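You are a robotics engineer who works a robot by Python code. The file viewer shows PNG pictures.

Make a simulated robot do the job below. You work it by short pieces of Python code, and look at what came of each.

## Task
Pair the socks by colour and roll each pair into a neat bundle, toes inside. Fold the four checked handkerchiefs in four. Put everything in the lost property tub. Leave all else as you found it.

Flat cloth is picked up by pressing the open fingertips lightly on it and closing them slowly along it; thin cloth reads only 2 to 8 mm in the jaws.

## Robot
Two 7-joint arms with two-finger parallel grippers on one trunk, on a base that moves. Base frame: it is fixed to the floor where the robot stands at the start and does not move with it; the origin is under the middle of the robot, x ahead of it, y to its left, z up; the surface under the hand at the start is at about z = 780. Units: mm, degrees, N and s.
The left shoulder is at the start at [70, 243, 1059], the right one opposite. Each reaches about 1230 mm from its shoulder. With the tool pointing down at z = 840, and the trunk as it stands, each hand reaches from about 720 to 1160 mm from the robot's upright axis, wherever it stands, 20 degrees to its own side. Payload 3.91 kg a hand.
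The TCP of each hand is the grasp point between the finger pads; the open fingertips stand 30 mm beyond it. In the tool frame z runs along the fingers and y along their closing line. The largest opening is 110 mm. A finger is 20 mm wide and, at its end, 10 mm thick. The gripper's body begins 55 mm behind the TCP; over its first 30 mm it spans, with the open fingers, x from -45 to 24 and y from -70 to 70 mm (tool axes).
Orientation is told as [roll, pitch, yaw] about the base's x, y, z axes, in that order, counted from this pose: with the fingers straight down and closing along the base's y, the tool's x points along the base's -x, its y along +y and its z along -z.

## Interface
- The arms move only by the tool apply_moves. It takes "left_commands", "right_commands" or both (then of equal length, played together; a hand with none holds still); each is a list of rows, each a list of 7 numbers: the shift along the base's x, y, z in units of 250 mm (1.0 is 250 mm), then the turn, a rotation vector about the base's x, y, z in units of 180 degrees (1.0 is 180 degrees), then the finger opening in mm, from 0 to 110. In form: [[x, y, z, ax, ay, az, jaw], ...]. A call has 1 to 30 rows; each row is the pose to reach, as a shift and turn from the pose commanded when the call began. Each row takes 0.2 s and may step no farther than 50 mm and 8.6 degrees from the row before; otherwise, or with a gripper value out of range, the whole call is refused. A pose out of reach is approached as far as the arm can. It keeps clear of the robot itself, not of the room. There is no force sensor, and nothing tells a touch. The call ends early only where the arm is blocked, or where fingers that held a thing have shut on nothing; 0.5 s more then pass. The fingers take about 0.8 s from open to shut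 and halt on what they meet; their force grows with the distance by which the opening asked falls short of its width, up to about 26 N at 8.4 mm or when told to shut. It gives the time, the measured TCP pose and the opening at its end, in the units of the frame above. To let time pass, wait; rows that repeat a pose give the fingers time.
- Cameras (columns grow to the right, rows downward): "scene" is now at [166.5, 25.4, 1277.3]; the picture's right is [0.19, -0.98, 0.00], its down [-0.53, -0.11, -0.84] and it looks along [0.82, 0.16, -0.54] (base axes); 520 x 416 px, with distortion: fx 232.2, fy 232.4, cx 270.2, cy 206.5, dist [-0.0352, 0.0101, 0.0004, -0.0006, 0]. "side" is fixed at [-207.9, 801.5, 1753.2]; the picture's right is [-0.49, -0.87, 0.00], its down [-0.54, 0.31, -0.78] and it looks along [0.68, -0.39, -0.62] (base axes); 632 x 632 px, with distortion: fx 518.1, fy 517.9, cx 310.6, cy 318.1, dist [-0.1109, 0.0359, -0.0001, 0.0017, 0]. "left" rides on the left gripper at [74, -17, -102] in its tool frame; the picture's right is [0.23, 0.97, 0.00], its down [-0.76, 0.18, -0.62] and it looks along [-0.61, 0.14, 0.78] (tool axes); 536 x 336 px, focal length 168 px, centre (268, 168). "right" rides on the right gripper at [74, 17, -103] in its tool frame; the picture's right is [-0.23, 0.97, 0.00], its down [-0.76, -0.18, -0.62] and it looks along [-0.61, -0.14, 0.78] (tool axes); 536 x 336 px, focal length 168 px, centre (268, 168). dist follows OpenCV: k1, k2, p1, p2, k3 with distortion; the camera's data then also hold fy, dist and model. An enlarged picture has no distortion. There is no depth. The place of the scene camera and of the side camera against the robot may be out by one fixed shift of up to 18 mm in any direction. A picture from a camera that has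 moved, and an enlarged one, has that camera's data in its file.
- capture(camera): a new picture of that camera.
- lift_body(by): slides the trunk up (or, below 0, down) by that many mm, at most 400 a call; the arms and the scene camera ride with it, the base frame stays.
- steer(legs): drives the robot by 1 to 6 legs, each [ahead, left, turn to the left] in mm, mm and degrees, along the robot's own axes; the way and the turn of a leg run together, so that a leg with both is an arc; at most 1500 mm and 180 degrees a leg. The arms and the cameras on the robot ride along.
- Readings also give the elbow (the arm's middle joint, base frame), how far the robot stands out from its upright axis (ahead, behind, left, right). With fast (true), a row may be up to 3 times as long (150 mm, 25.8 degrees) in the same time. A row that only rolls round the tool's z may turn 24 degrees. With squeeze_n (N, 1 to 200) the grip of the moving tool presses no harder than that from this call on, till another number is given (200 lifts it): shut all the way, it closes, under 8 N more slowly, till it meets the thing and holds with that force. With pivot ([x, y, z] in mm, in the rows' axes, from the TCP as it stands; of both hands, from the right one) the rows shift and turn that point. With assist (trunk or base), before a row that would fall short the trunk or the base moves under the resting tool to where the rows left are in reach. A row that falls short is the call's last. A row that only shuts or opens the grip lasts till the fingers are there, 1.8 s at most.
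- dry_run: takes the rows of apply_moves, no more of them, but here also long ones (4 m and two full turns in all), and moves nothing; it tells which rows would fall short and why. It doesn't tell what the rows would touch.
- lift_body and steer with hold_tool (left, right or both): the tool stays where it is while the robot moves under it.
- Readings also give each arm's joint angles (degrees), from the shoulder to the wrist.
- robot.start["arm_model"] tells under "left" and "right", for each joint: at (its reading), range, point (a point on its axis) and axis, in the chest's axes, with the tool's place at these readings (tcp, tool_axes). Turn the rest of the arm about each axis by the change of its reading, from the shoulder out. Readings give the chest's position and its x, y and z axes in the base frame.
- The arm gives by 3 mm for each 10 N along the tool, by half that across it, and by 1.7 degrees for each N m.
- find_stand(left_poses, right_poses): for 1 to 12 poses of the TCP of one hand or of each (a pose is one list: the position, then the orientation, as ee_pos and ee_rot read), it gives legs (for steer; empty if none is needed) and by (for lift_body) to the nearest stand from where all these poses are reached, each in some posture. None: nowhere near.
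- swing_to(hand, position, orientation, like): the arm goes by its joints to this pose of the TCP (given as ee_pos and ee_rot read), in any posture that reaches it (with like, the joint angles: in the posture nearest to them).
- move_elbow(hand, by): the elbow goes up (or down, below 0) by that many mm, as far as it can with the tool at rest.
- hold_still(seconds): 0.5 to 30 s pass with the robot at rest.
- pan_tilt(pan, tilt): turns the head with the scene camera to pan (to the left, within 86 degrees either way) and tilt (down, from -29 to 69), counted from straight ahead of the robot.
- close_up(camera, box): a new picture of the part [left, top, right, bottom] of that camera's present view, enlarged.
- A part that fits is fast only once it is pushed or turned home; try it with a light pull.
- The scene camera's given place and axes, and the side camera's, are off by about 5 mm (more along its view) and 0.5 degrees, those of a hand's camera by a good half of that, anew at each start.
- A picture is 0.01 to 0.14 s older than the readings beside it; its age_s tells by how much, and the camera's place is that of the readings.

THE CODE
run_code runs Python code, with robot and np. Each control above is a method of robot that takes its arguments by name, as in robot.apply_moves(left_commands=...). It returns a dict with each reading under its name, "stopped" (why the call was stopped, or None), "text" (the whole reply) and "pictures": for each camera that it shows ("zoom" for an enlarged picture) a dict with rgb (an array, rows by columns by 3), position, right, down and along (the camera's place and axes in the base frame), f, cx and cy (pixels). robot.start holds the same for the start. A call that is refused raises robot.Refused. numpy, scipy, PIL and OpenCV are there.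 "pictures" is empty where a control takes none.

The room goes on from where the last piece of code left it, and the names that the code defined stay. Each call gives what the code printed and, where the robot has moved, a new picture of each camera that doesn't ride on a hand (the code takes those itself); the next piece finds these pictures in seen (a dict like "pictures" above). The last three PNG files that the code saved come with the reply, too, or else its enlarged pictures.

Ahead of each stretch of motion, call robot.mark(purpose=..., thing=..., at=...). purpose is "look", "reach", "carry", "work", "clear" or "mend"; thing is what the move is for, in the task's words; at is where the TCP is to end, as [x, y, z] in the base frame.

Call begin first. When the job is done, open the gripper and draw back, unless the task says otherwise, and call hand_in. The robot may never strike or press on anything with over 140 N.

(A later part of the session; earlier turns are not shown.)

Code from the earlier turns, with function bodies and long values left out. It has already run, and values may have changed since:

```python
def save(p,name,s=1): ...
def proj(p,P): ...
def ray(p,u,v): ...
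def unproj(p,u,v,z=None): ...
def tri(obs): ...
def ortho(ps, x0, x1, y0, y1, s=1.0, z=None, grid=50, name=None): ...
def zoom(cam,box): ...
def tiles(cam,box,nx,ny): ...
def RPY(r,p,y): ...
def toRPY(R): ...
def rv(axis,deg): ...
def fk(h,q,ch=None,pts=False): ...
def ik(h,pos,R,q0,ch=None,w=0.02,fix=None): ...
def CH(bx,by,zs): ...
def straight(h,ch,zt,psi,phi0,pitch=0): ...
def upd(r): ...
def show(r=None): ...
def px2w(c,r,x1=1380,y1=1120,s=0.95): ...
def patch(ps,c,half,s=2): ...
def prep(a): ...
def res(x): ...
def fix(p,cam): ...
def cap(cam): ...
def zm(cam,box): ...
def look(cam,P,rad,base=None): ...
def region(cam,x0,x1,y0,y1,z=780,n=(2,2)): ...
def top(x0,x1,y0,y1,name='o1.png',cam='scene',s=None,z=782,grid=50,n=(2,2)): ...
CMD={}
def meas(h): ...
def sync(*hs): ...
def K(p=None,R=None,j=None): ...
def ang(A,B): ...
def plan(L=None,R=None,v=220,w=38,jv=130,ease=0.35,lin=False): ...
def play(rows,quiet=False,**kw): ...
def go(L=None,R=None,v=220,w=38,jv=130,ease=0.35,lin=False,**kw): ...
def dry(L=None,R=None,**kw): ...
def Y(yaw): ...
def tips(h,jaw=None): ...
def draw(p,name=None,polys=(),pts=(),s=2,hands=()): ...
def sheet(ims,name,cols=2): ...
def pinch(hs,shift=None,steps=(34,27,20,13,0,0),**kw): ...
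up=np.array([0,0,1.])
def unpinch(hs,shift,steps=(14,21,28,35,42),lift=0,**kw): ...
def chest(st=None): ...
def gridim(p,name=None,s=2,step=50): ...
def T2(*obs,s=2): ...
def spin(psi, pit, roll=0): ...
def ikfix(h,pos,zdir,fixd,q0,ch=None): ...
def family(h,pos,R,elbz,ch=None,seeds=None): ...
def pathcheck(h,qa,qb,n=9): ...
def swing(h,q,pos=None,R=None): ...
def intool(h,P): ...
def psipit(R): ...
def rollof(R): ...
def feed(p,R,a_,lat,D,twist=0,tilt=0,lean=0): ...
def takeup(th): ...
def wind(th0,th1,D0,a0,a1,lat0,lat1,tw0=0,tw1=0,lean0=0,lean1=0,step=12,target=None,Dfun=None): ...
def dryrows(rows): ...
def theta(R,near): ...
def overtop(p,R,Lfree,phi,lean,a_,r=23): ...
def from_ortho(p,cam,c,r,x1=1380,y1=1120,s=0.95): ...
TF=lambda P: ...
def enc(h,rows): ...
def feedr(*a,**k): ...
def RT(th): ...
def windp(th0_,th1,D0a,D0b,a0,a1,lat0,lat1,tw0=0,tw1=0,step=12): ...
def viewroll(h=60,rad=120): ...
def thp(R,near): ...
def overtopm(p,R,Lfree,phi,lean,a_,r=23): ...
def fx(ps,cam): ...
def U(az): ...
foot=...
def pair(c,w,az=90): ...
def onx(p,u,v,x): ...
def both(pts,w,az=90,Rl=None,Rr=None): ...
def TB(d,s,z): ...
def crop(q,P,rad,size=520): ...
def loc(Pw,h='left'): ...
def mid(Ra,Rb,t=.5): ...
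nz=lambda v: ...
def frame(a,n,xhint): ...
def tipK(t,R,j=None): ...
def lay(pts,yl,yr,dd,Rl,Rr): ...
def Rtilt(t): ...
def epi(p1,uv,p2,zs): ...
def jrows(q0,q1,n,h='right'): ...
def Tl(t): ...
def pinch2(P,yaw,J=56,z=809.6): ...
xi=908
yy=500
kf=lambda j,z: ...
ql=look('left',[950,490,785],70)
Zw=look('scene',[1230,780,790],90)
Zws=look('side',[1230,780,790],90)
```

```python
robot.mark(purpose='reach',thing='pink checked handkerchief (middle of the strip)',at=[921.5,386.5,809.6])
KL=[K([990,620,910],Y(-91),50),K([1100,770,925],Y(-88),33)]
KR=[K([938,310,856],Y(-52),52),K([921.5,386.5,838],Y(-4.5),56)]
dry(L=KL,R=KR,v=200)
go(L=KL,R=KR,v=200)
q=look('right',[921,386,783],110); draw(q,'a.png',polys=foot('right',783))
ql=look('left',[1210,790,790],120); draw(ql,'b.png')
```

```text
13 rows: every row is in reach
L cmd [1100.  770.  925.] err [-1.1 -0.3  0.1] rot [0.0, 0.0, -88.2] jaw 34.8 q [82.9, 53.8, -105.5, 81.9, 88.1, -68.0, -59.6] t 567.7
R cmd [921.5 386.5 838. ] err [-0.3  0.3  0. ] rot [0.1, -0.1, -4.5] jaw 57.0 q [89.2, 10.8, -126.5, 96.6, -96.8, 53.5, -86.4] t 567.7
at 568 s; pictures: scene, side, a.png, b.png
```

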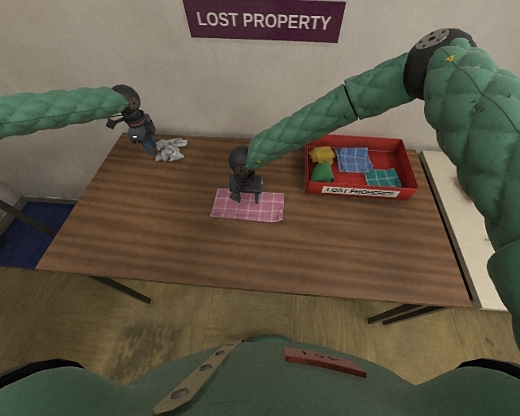

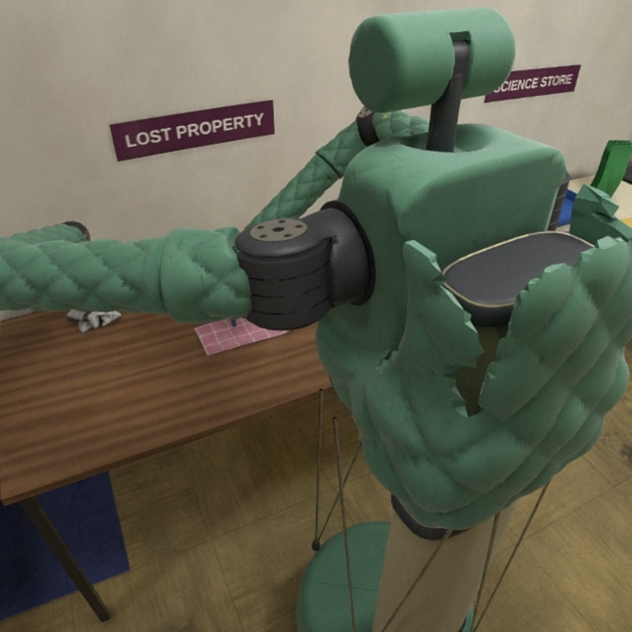

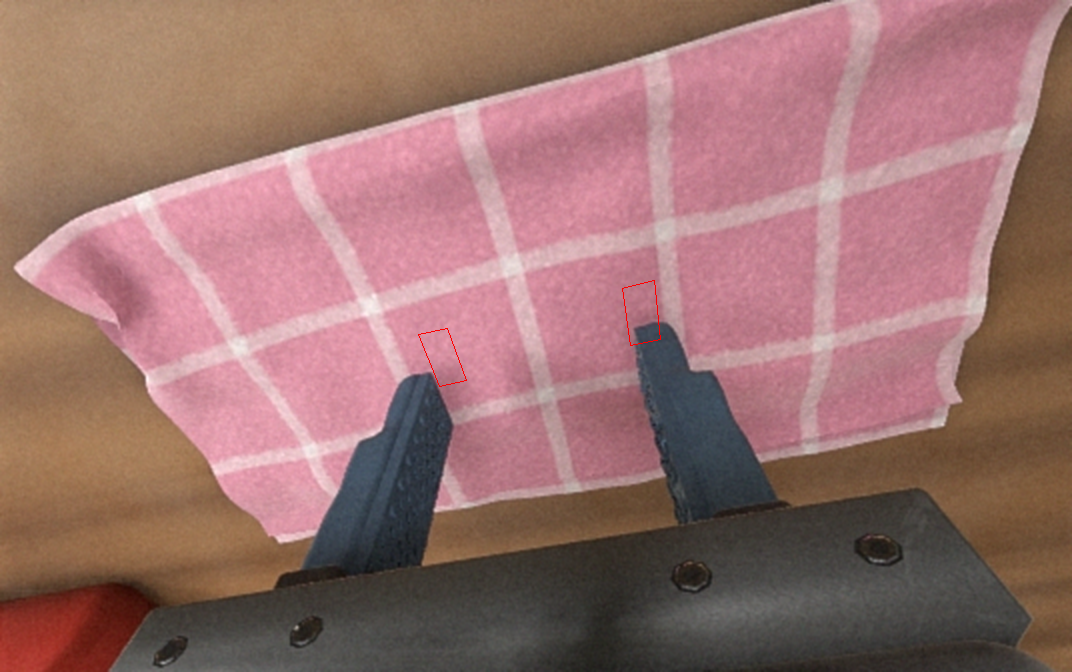

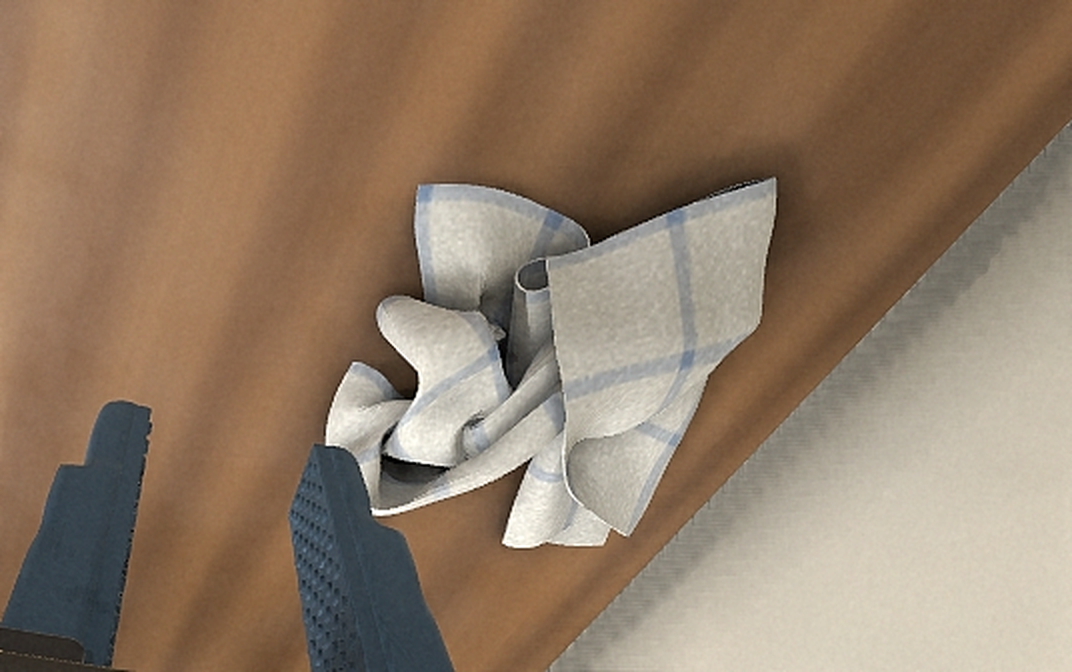

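```python
pinch2([922,386.5],-4.5)
p,R,j=CMD['right']
play({'right':[[p+up*1.5,R,0.],[p+up*3,R,0.]]})
robot.mark(purpose='work',thing='pink checked handkerchief (second fold)',at=[922,386,995])
go(R=[K([922,386.5,878])],v=110)
q=look('right',[921,386,830],110); draw(q,'a.png')
Z=look('scene',[921,386,830],130); draw(Z,'b.png')
```

```text
R cmd [922.  386.5 809.6] err [0.1 0.5 2.3] rot [0.2, 0.0, -4.5] jaw 55.9 q [87.1, 10.2, -127.0, 94.5, -97.7, 52.5, -86.9] t 569.2
R cmd [922.  386.5 810.2] err [0.7 0.7 1.7] rot [0.5, 0.1, -4.3] jaw 3.0 q [86.9, 10.4, -126.8, 94.4, -97.8, 52.4, -87.3] t 572.8
R cmd [922.  386.5 813.2] err [ 0.5  0.6 -0.5] rot [0.5, 0.2, -4.3] jaw 3.0 q [87.0, 10.5, -126.8, 94.6, -97.8, 52.4, -87.2] t 573.5
R cmd [922.  386.5 878. ] err [ 0.5 -0.1 -0.5] rot [0.5, 0.2, -4.4] jaw 3.0 q [91.5, 12.1, -124.8, 99.0, -95.0, 55.0, -87.0] t 575.0
at 575 s; pictures: scene, side, a.png, b.png
```

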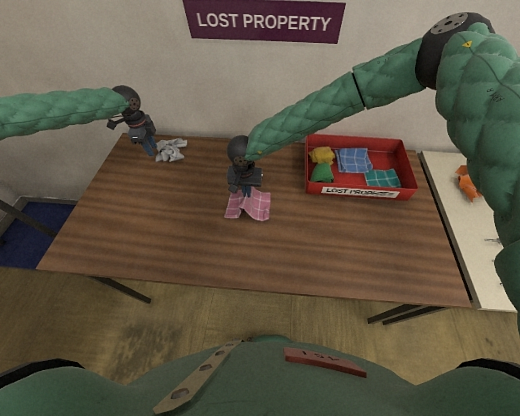

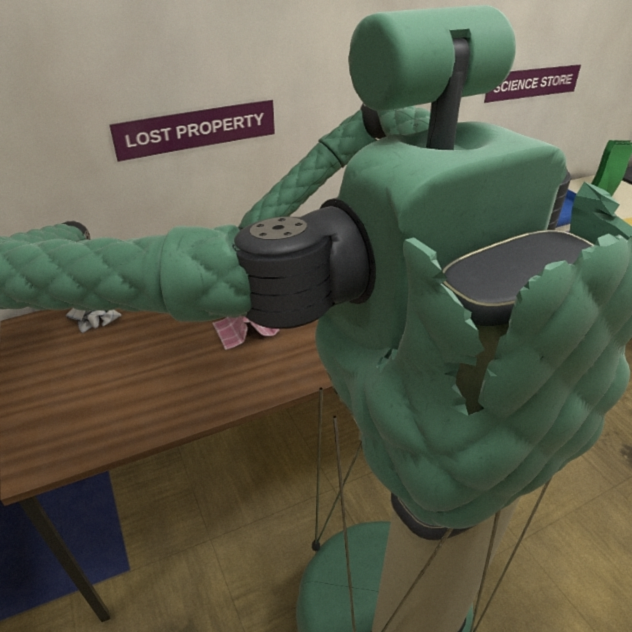

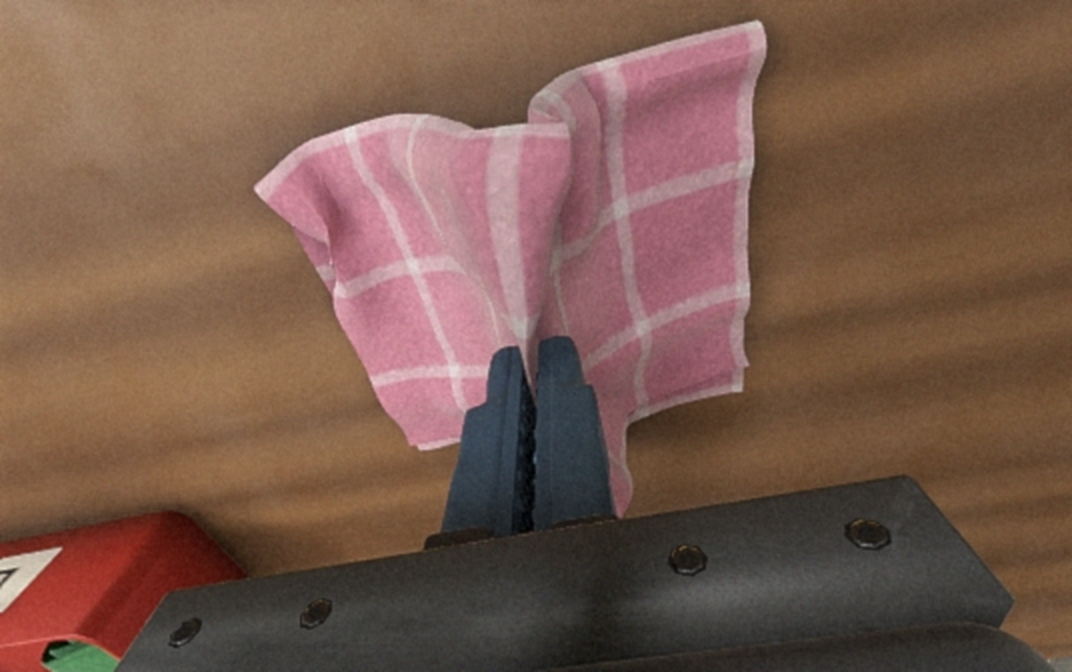

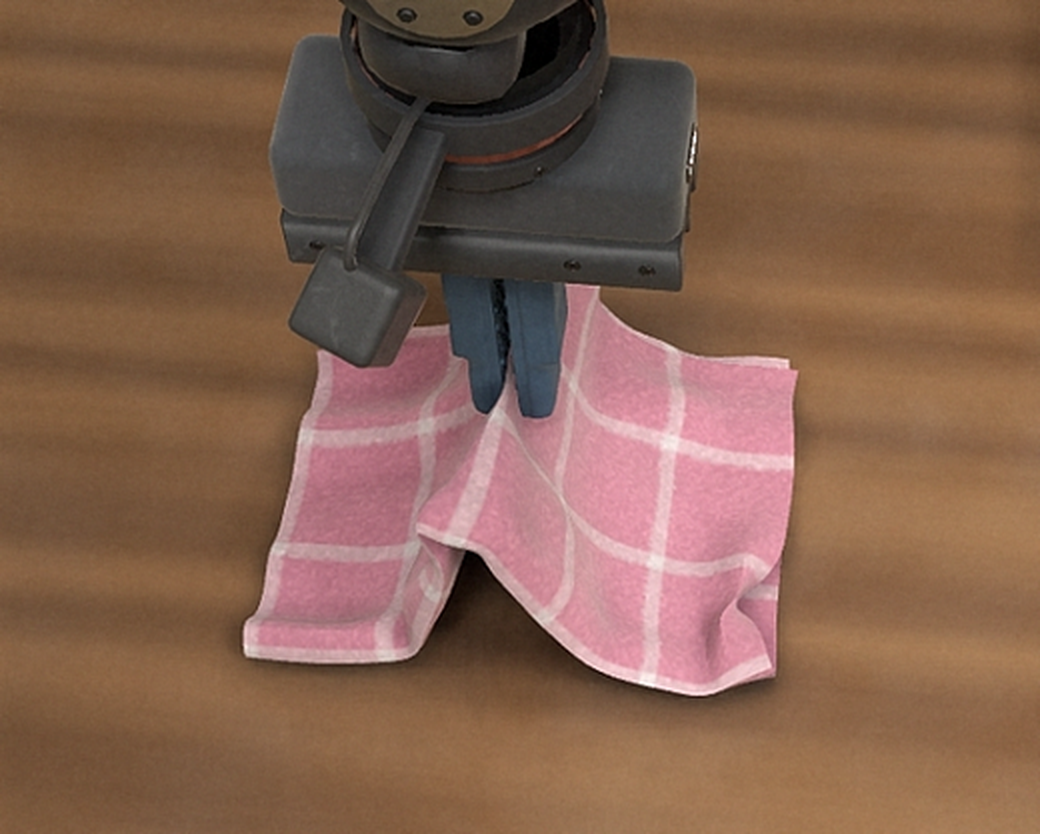

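```python
go(R=[K([922,386.5,990])],v=100)
q=look('right',[921,386,900],130); draw(q,'a.png')
Z=look('scene',[921,386,900],130); Zs=look('side',[921,386,900],130)
sheet([draw(crop(Z,[921,386,900],120,700),s=1),draw(crop(Zs,[921,386,900],120,700),s=1)],'b.png')
ps=top(930,1300,-290,190,name='o1.png',z=786)
```

```text
R cmd [922.  386.5 990. ] err [ 0.7  0.1 -0.2] rot [0.5, 0.1, -4.3] jaw 3.0 q [99.1, 15.0, -120.4, 104.8, -88.6, 60.1, -87.9] t 576.9
at 578 s; pictures: scene, side, a.png, b.png, o1.png
```

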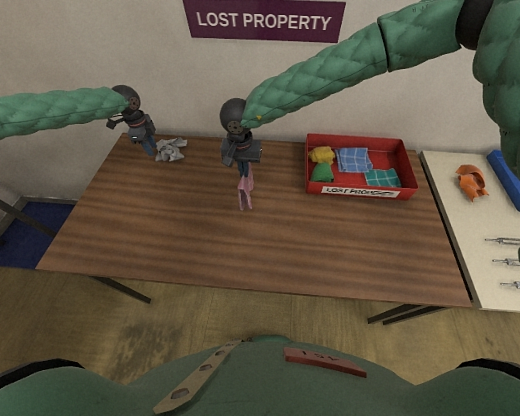

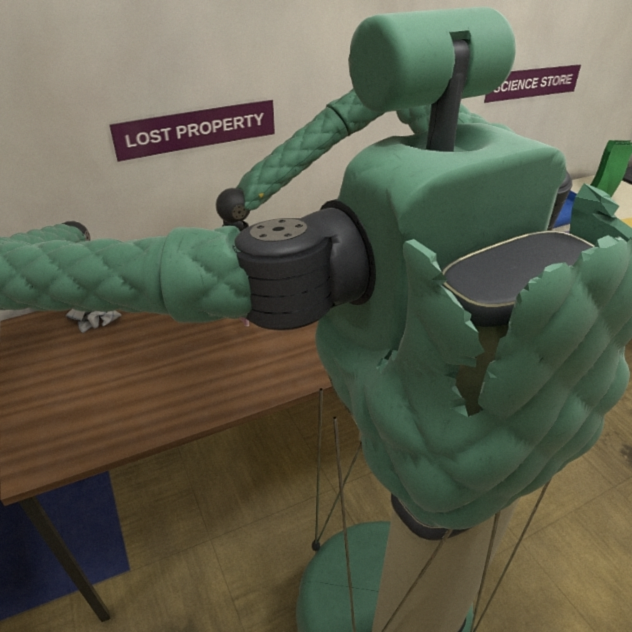

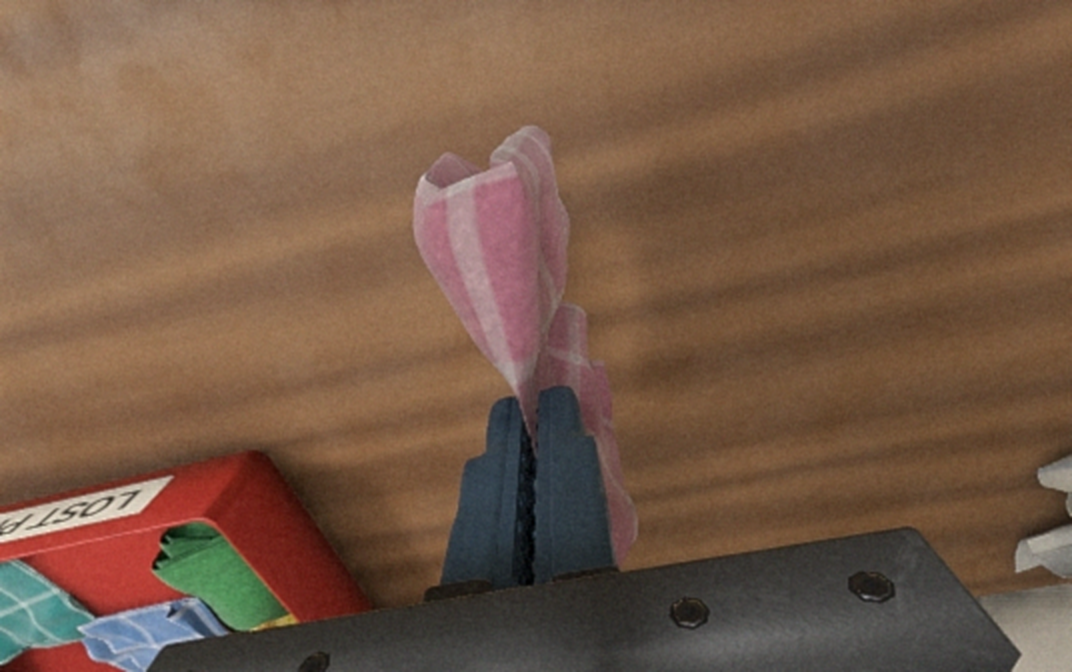

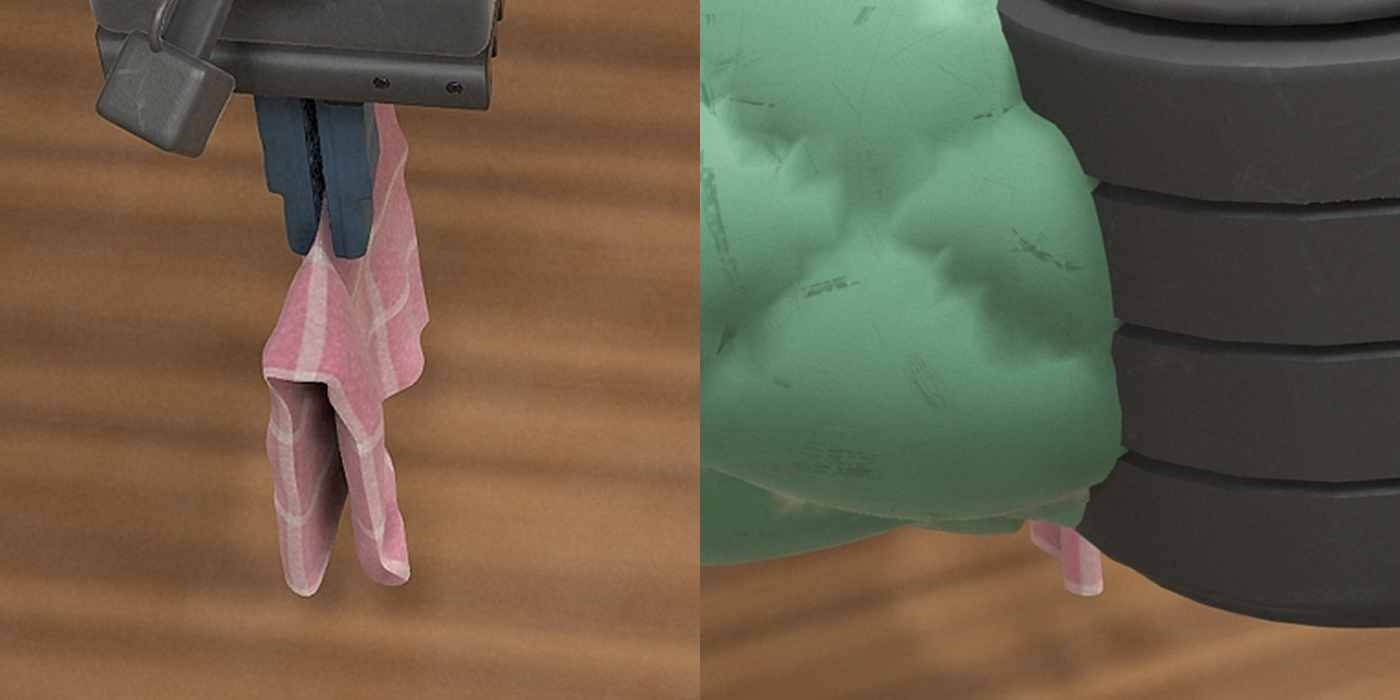

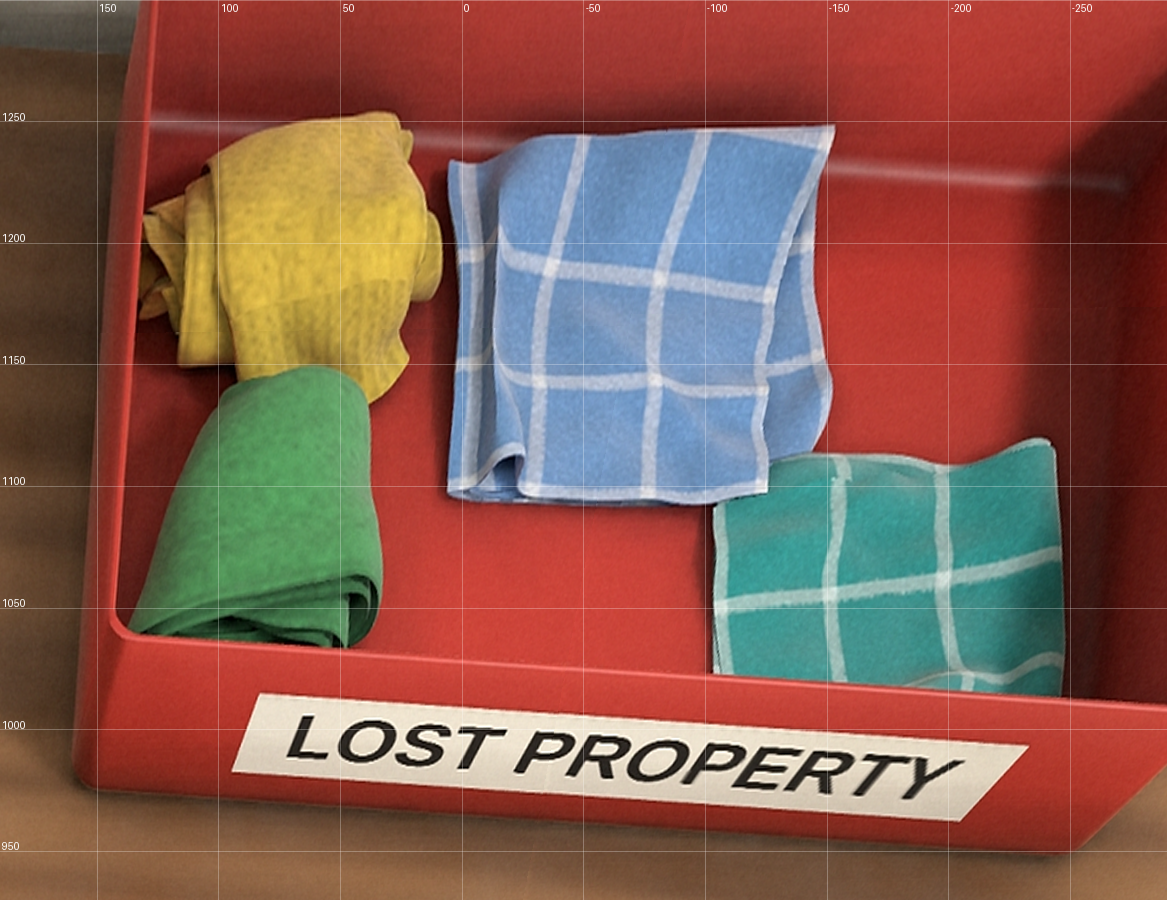

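```python
robot.mark(purpose='carry',thing='pink checked handkerchief to the lost property tub',at=list(np.round(TB(136,221,829))))
Rc=Y(-93.8)
KR=[K([900,250,995],Y(-38)),K([888,80,995],Y(-78)),K(TB(-48,221,990),Rc)]
dry(R=KR+[K(TB(60,221,930)),K(TB(136,221,829))],v=150)
go(R=KR,v=150,ease=0.7)
C=TB(-48,221,900)
q=look('right',C,130); draw(q,'a.png')
Z=look('scene',C,150); draw(Z,'b.png')
```

```text
25 rows: every row is in reach
R cmd [921.8 -31.3 990. ] err [ 0.6 -0.7 -0.5] rot [0.2, -0.3, -93.8] jaw 3.0 q [101.1, 58.5, -124.6, 115.9, -96.8, 64.8, -28.2] t 582.0
at 582 s; pictures: scene, side, a.png, b.png
```

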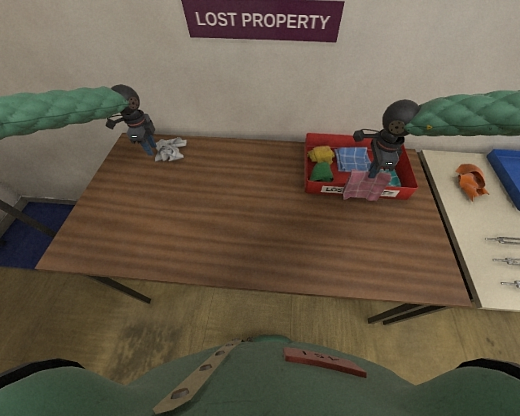

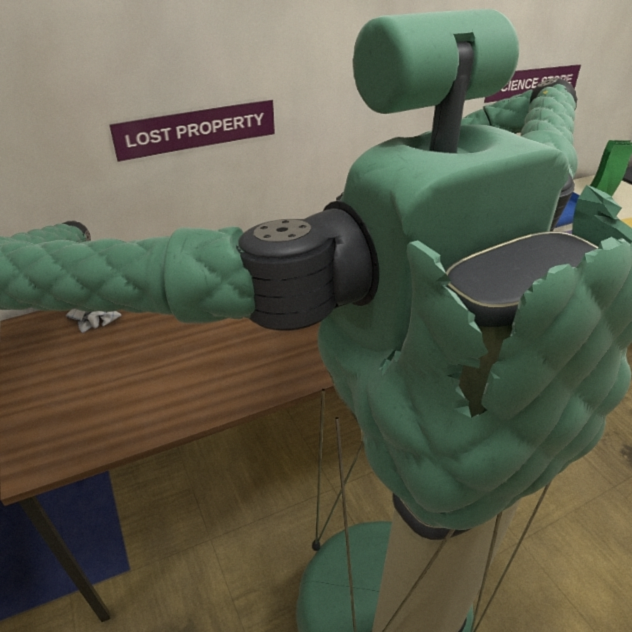

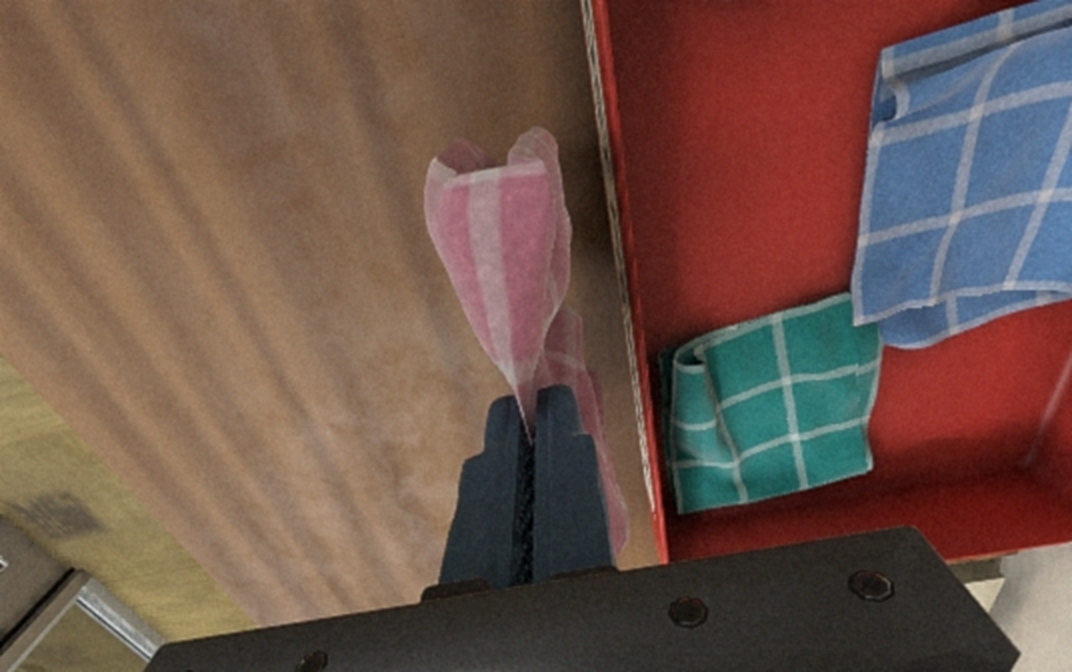

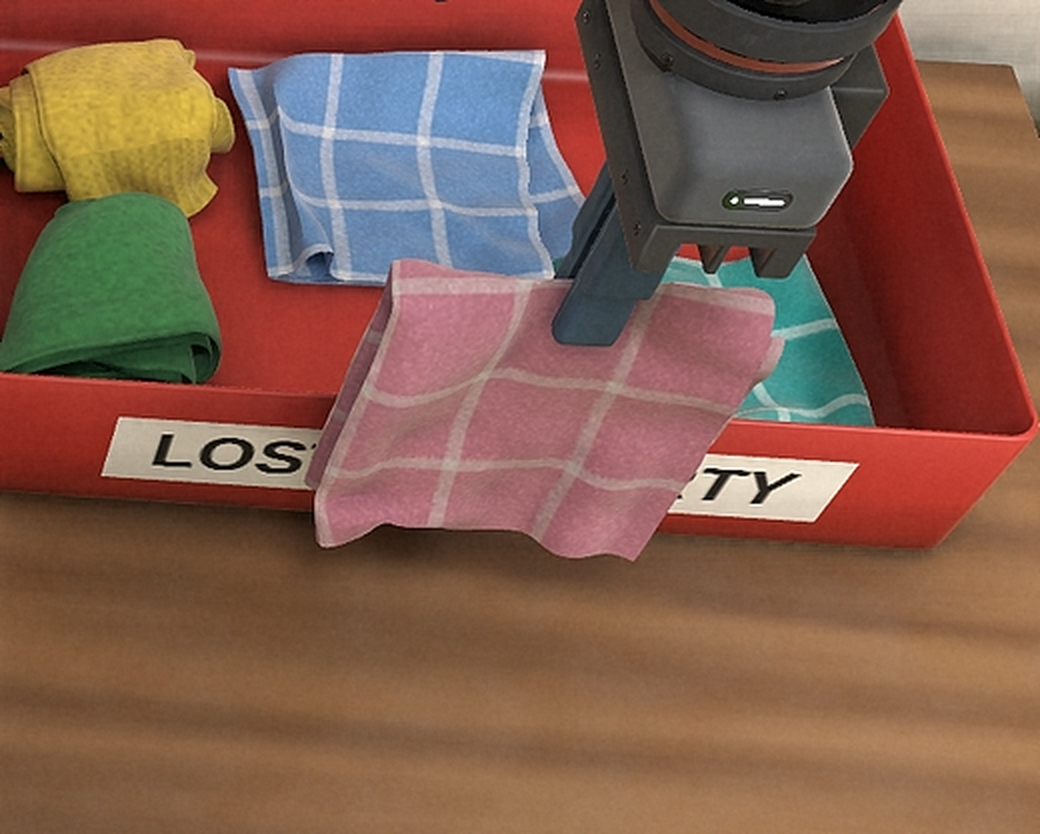

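```python
go(R=[K(TB(0,221,982)),K(TB(50,221,945)),K(TB(92,221,897)),K(TB(120,221,856))],v=110)
C=TB(60,221,820)
q=look('right',C,130); draw(q,'a.png')
Z=look('scene',C,150); draw(Z,'b.png')
```

```text
R cmd [1089.4  -42.4  856. ] err [ 0.2 -0.2 -0.4] rot [0.2, -0.3, -93.8] jaw 3.0 q [88.2, 43.5, -122.0, 85.2, -89.3, 56.4, -43.6] t 585.1
at 585 s; pictures: scene, side, a.png, b.png
```

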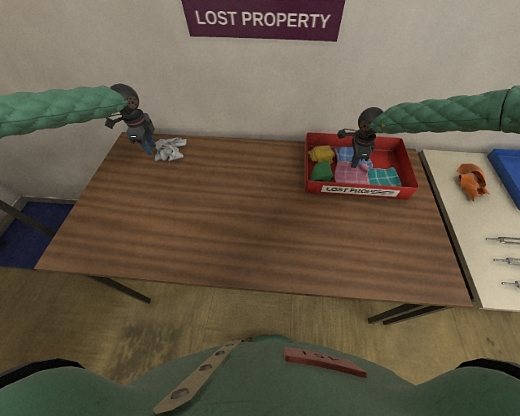

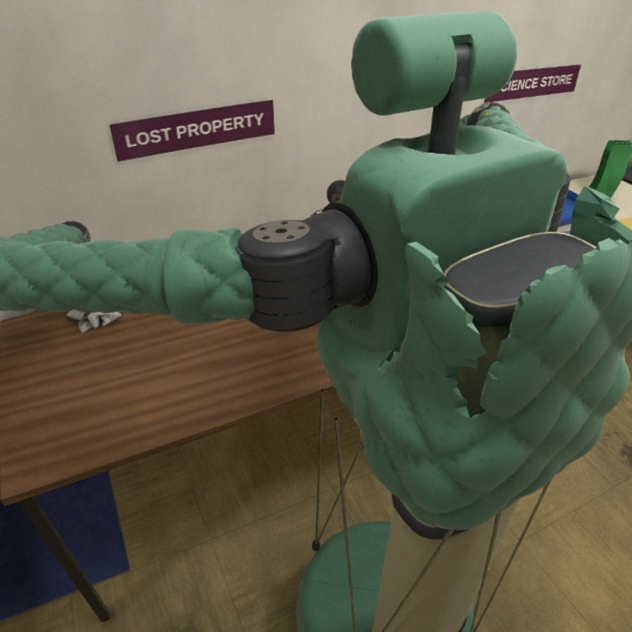

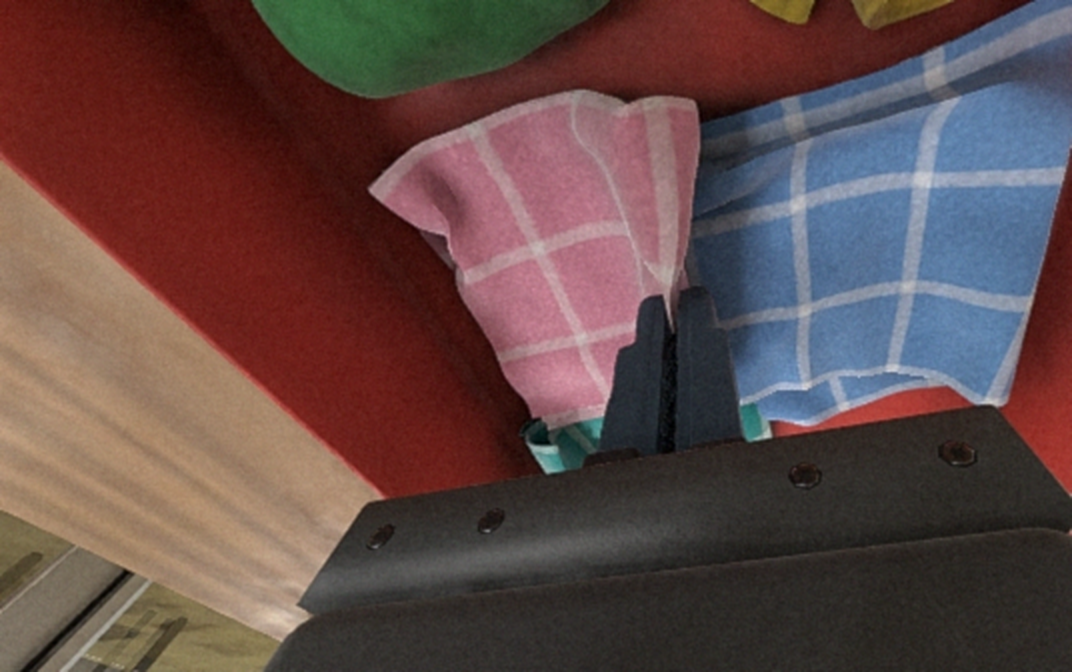

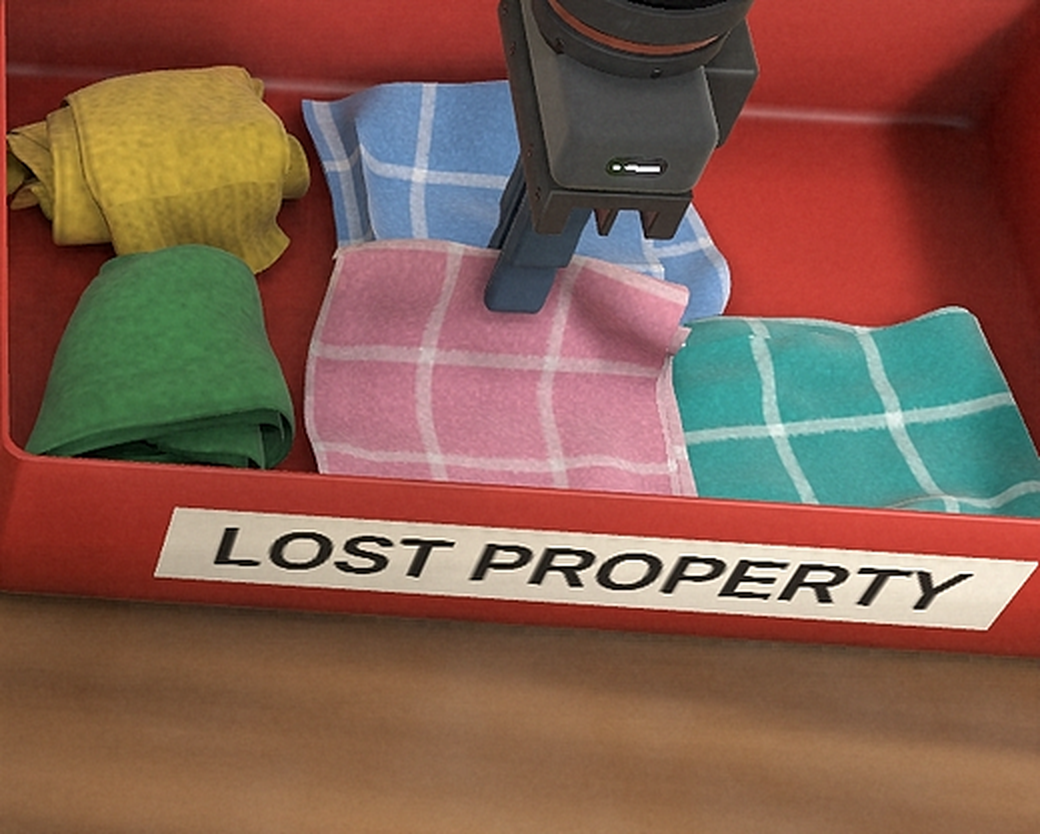

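```python
go(R=[K(TB(134,221,840)),K(TB(143,221,828))],v=60)
robot.mark(purpose='clear',thing='pink checked handkerchief',at=list(np.round(TB(165,221,900))))
play({'right':[[TB(145,221,828),Rc,10.],[TB(148,221,828),Rc,17.],[TB(152,221,828),Rc,22.],[TB(158,221,829),Rc,22.],[TB(165,221,831),Rc,22.],[TB(172,221,836),Rc,22.],[TB(175,221,850),Rc,22.],[TB(172,221,878),Rc,22.],[TB(165,221,910),Rc,22.]]})
C=TB(70,221,800)
q=look('right',C,130); draw(q,'a.png')
Z=look('scene',C,150); draw(Z,'b.png')
```

```text
R cmd [1112.3  -44.   828. ] err [ 0.3  0.7 -0.4] rot [0.2, -0.3, -93.8] jaw 3.0 q [85.5, 40.6, -121.7, 79.2, -87.4, 55.0, -46.7] t 586.3
R cmd [1134.3  -45.4  910. ] err [-0.3  0.8  0.2] rot [0.1, 0.1, -93.7] jaw 21.8 q [90.4, 42.1, -119.8, 80.6, -84.8, 60.3, -48.5] t 588.7
at 589 s; pictures: scene, side, a.png, b.png
```

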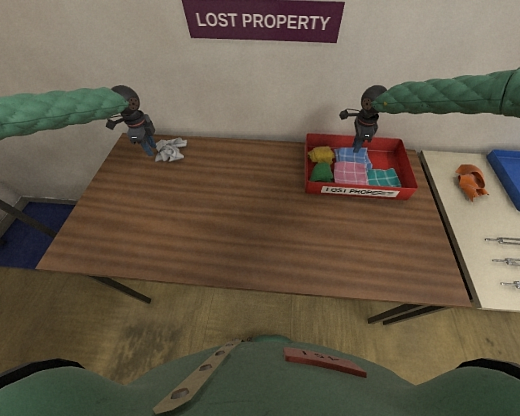

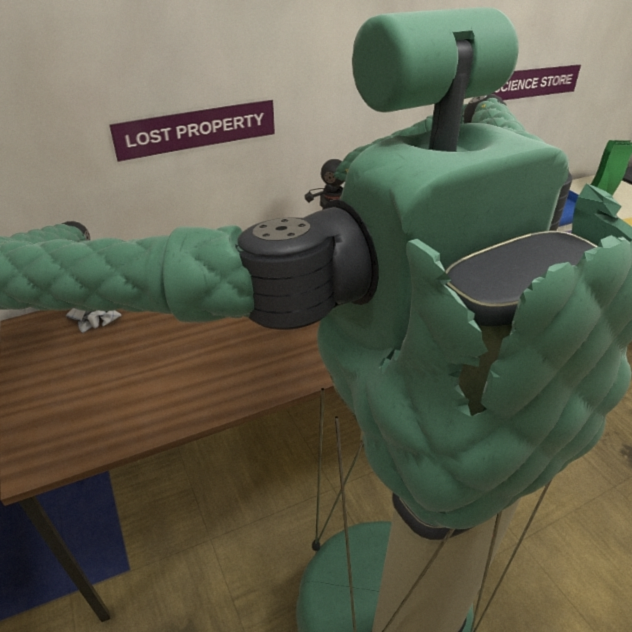

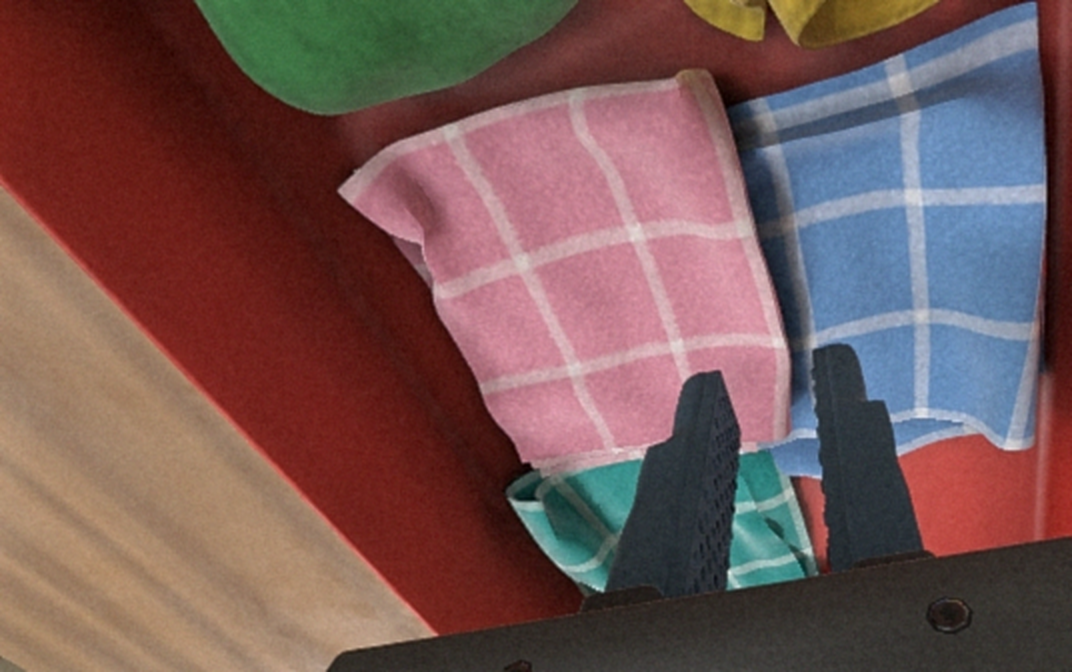

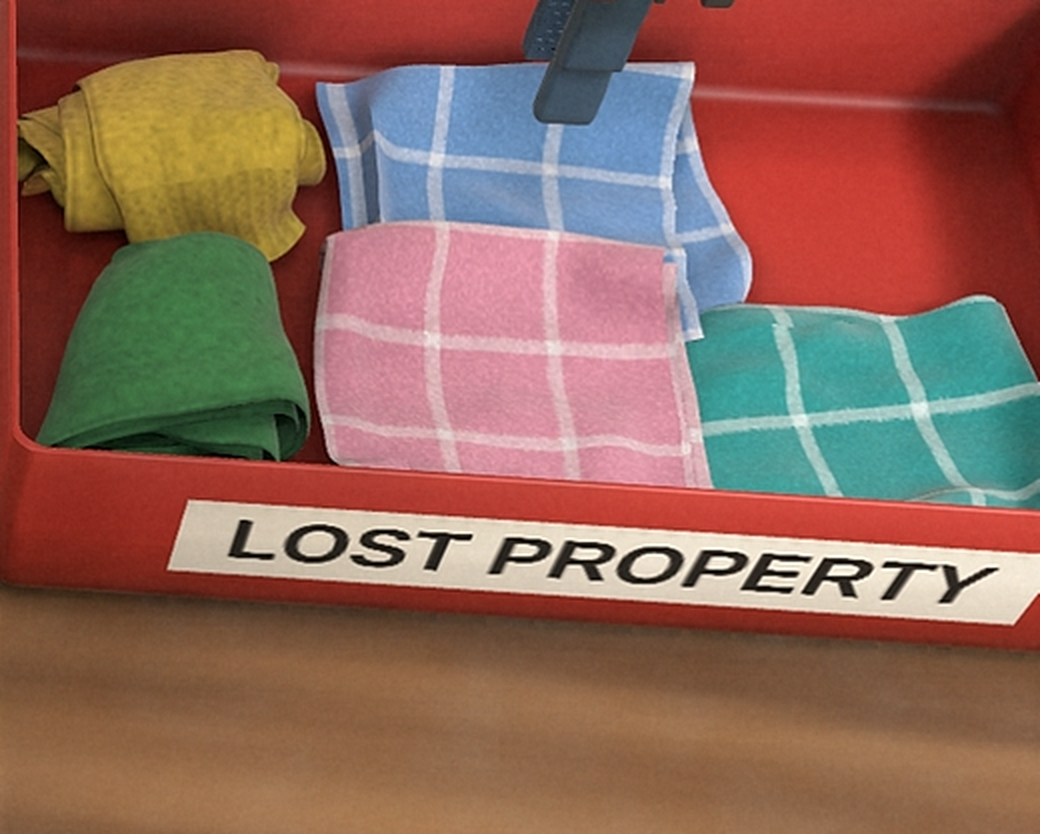

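```python
Zw=look('scene',[1230,780,790],90); Zws=look('side',[1230,780,790],90)
cw=crop(Zw,[1235,785,795],105,800); cs=crop(Zws,[1235,785,795],105,800)
sheet([draw(cw,s=1),draw(cs,s=1)],'a.png')
ql=look('left',[1215,785,790],75); draw(ql,'b.png')
ortho([ql],1110,1350,660,920,s=3.5,grid=20,name='o1.png',z=784)
```

```text
at 589 s; pictures: a.png, b.png, o1.png
```

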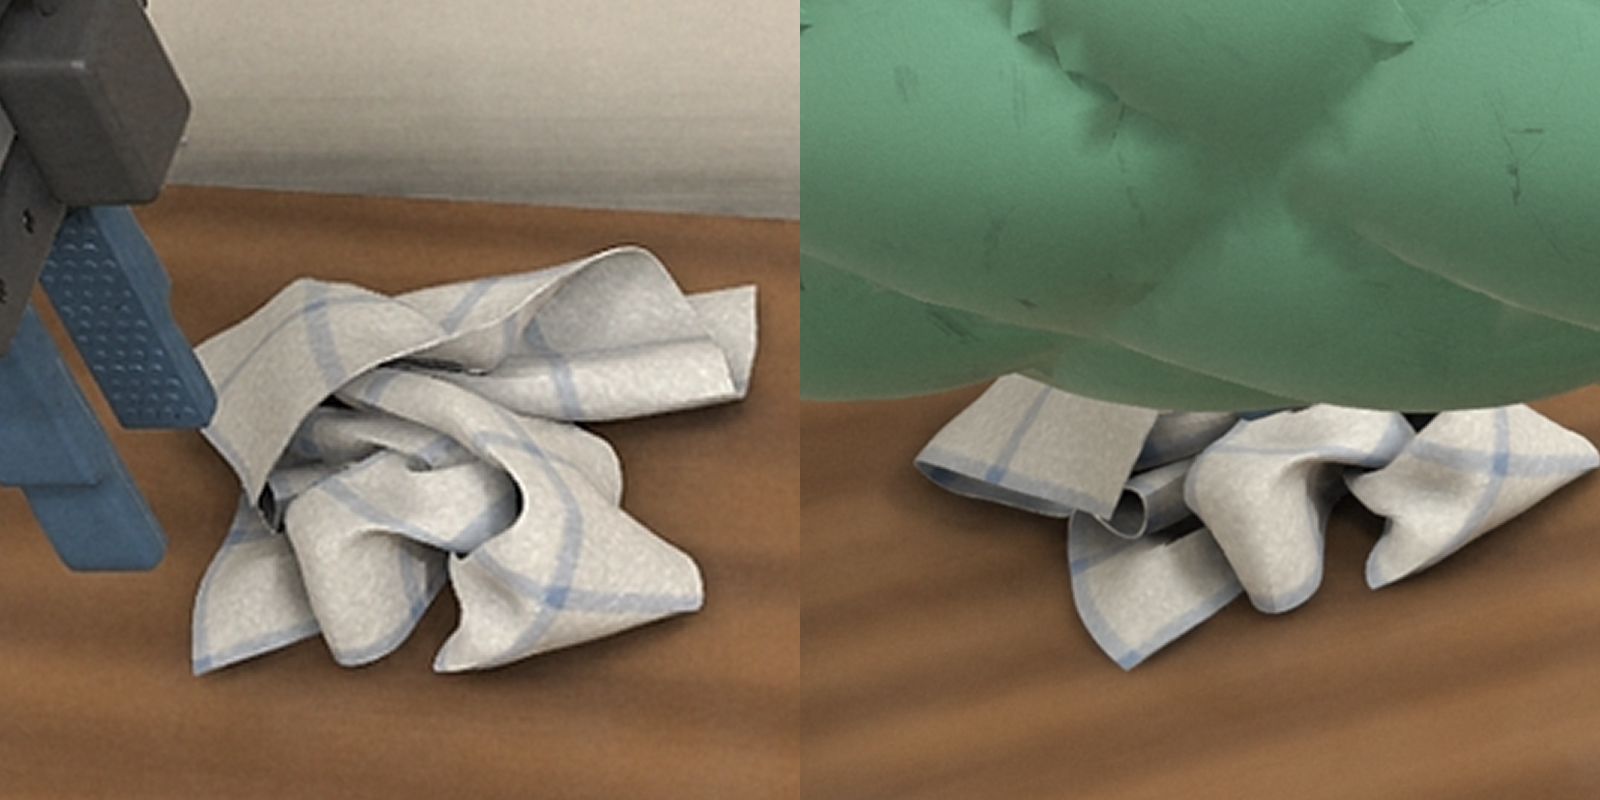

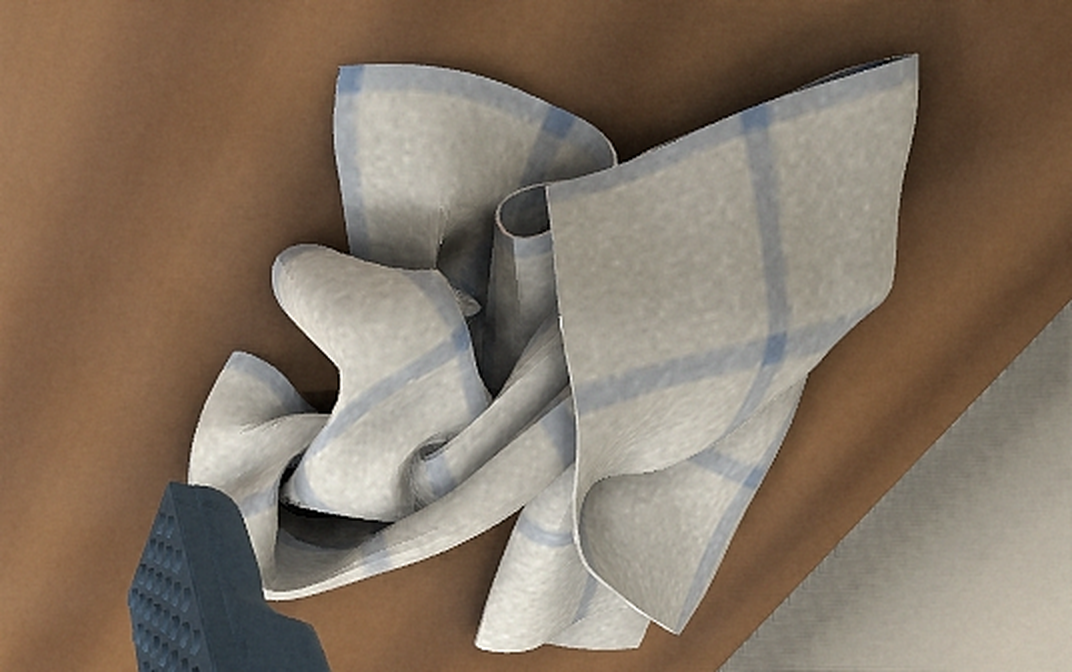

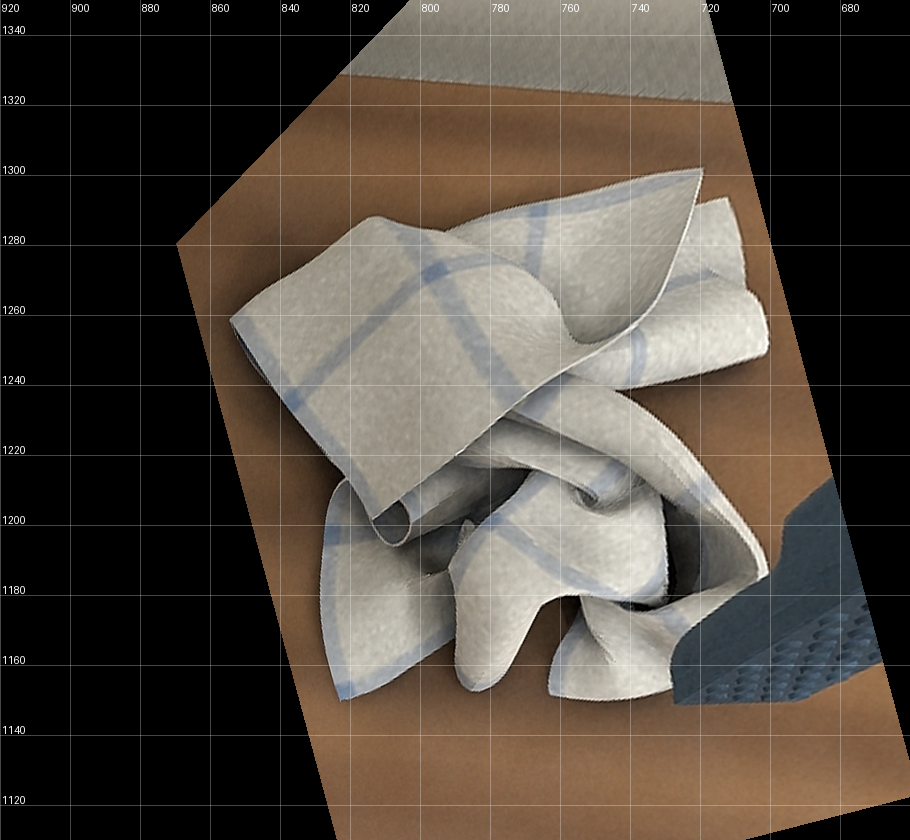

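```python
SS,e=T2((ql,338,66),(cw,2*195,2*674),(cs,2*328,2*671)); print(SS,e)
print('stripe on left edge',T2((ql,568,112),(cw,2*227,2*537),(cs,2*270,2*568)))
print('SP1',T2((ql,547,185),(cw,2*254,2*511),(cs,2*316,2*516)))
print('roll',T2((ql,497,215),(cs,2*339,2*537)))
print([unproj(ql,u/2,v/2,783) for u,v in [(338,66),(333,130),(340,200),(349,250)]])
```

```text
[1151.2  822.3  779.1] [0.4 0.5 0.3]
stripe on left edge (array([1200.1,  827.3,  779.9]), array([0.2, 0.3, 0.5]))
SP1 (array([1197. ,  814.1,  792.8]), array([0.9, 0.7, 1.1]))
roll (array([1191.2,  808.3,  790. ]), array([1.6, 1.6]))
[array([1149.6,  822.7,  783. ]), array([1153.7,  811.7,  783. ]), array([1161. ,  799.6,  783. ]), array([1167.5,  790.6,  783. ])]
at 589 s; pictures: none, as the robot has not moved
```

```python
robot.mark(purpose='reach',thing='white checked handkerchief (first corner)',at=[1177,821,809])
KL=[K([1155,807,880],Y(-82),30),K([1177,821,842],Y(-80),30)]
go(L=KL,v=150)
ql=look('left',[1180,815,785],55); draw(ql,'a.png',polys=foot('left'),pts=[SS])
```

```text
L cmd [1177.  821.  842.] err [-0.8  0.1 -0.4] rot [-0.3, -0.3, -80.2] jaw 31.4 q [75.8, 44.1, -103.6, 57.7, 94.1, -64.3, -66.9] t 590.3
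at 590 s; pictures: scene, side, a.png
```

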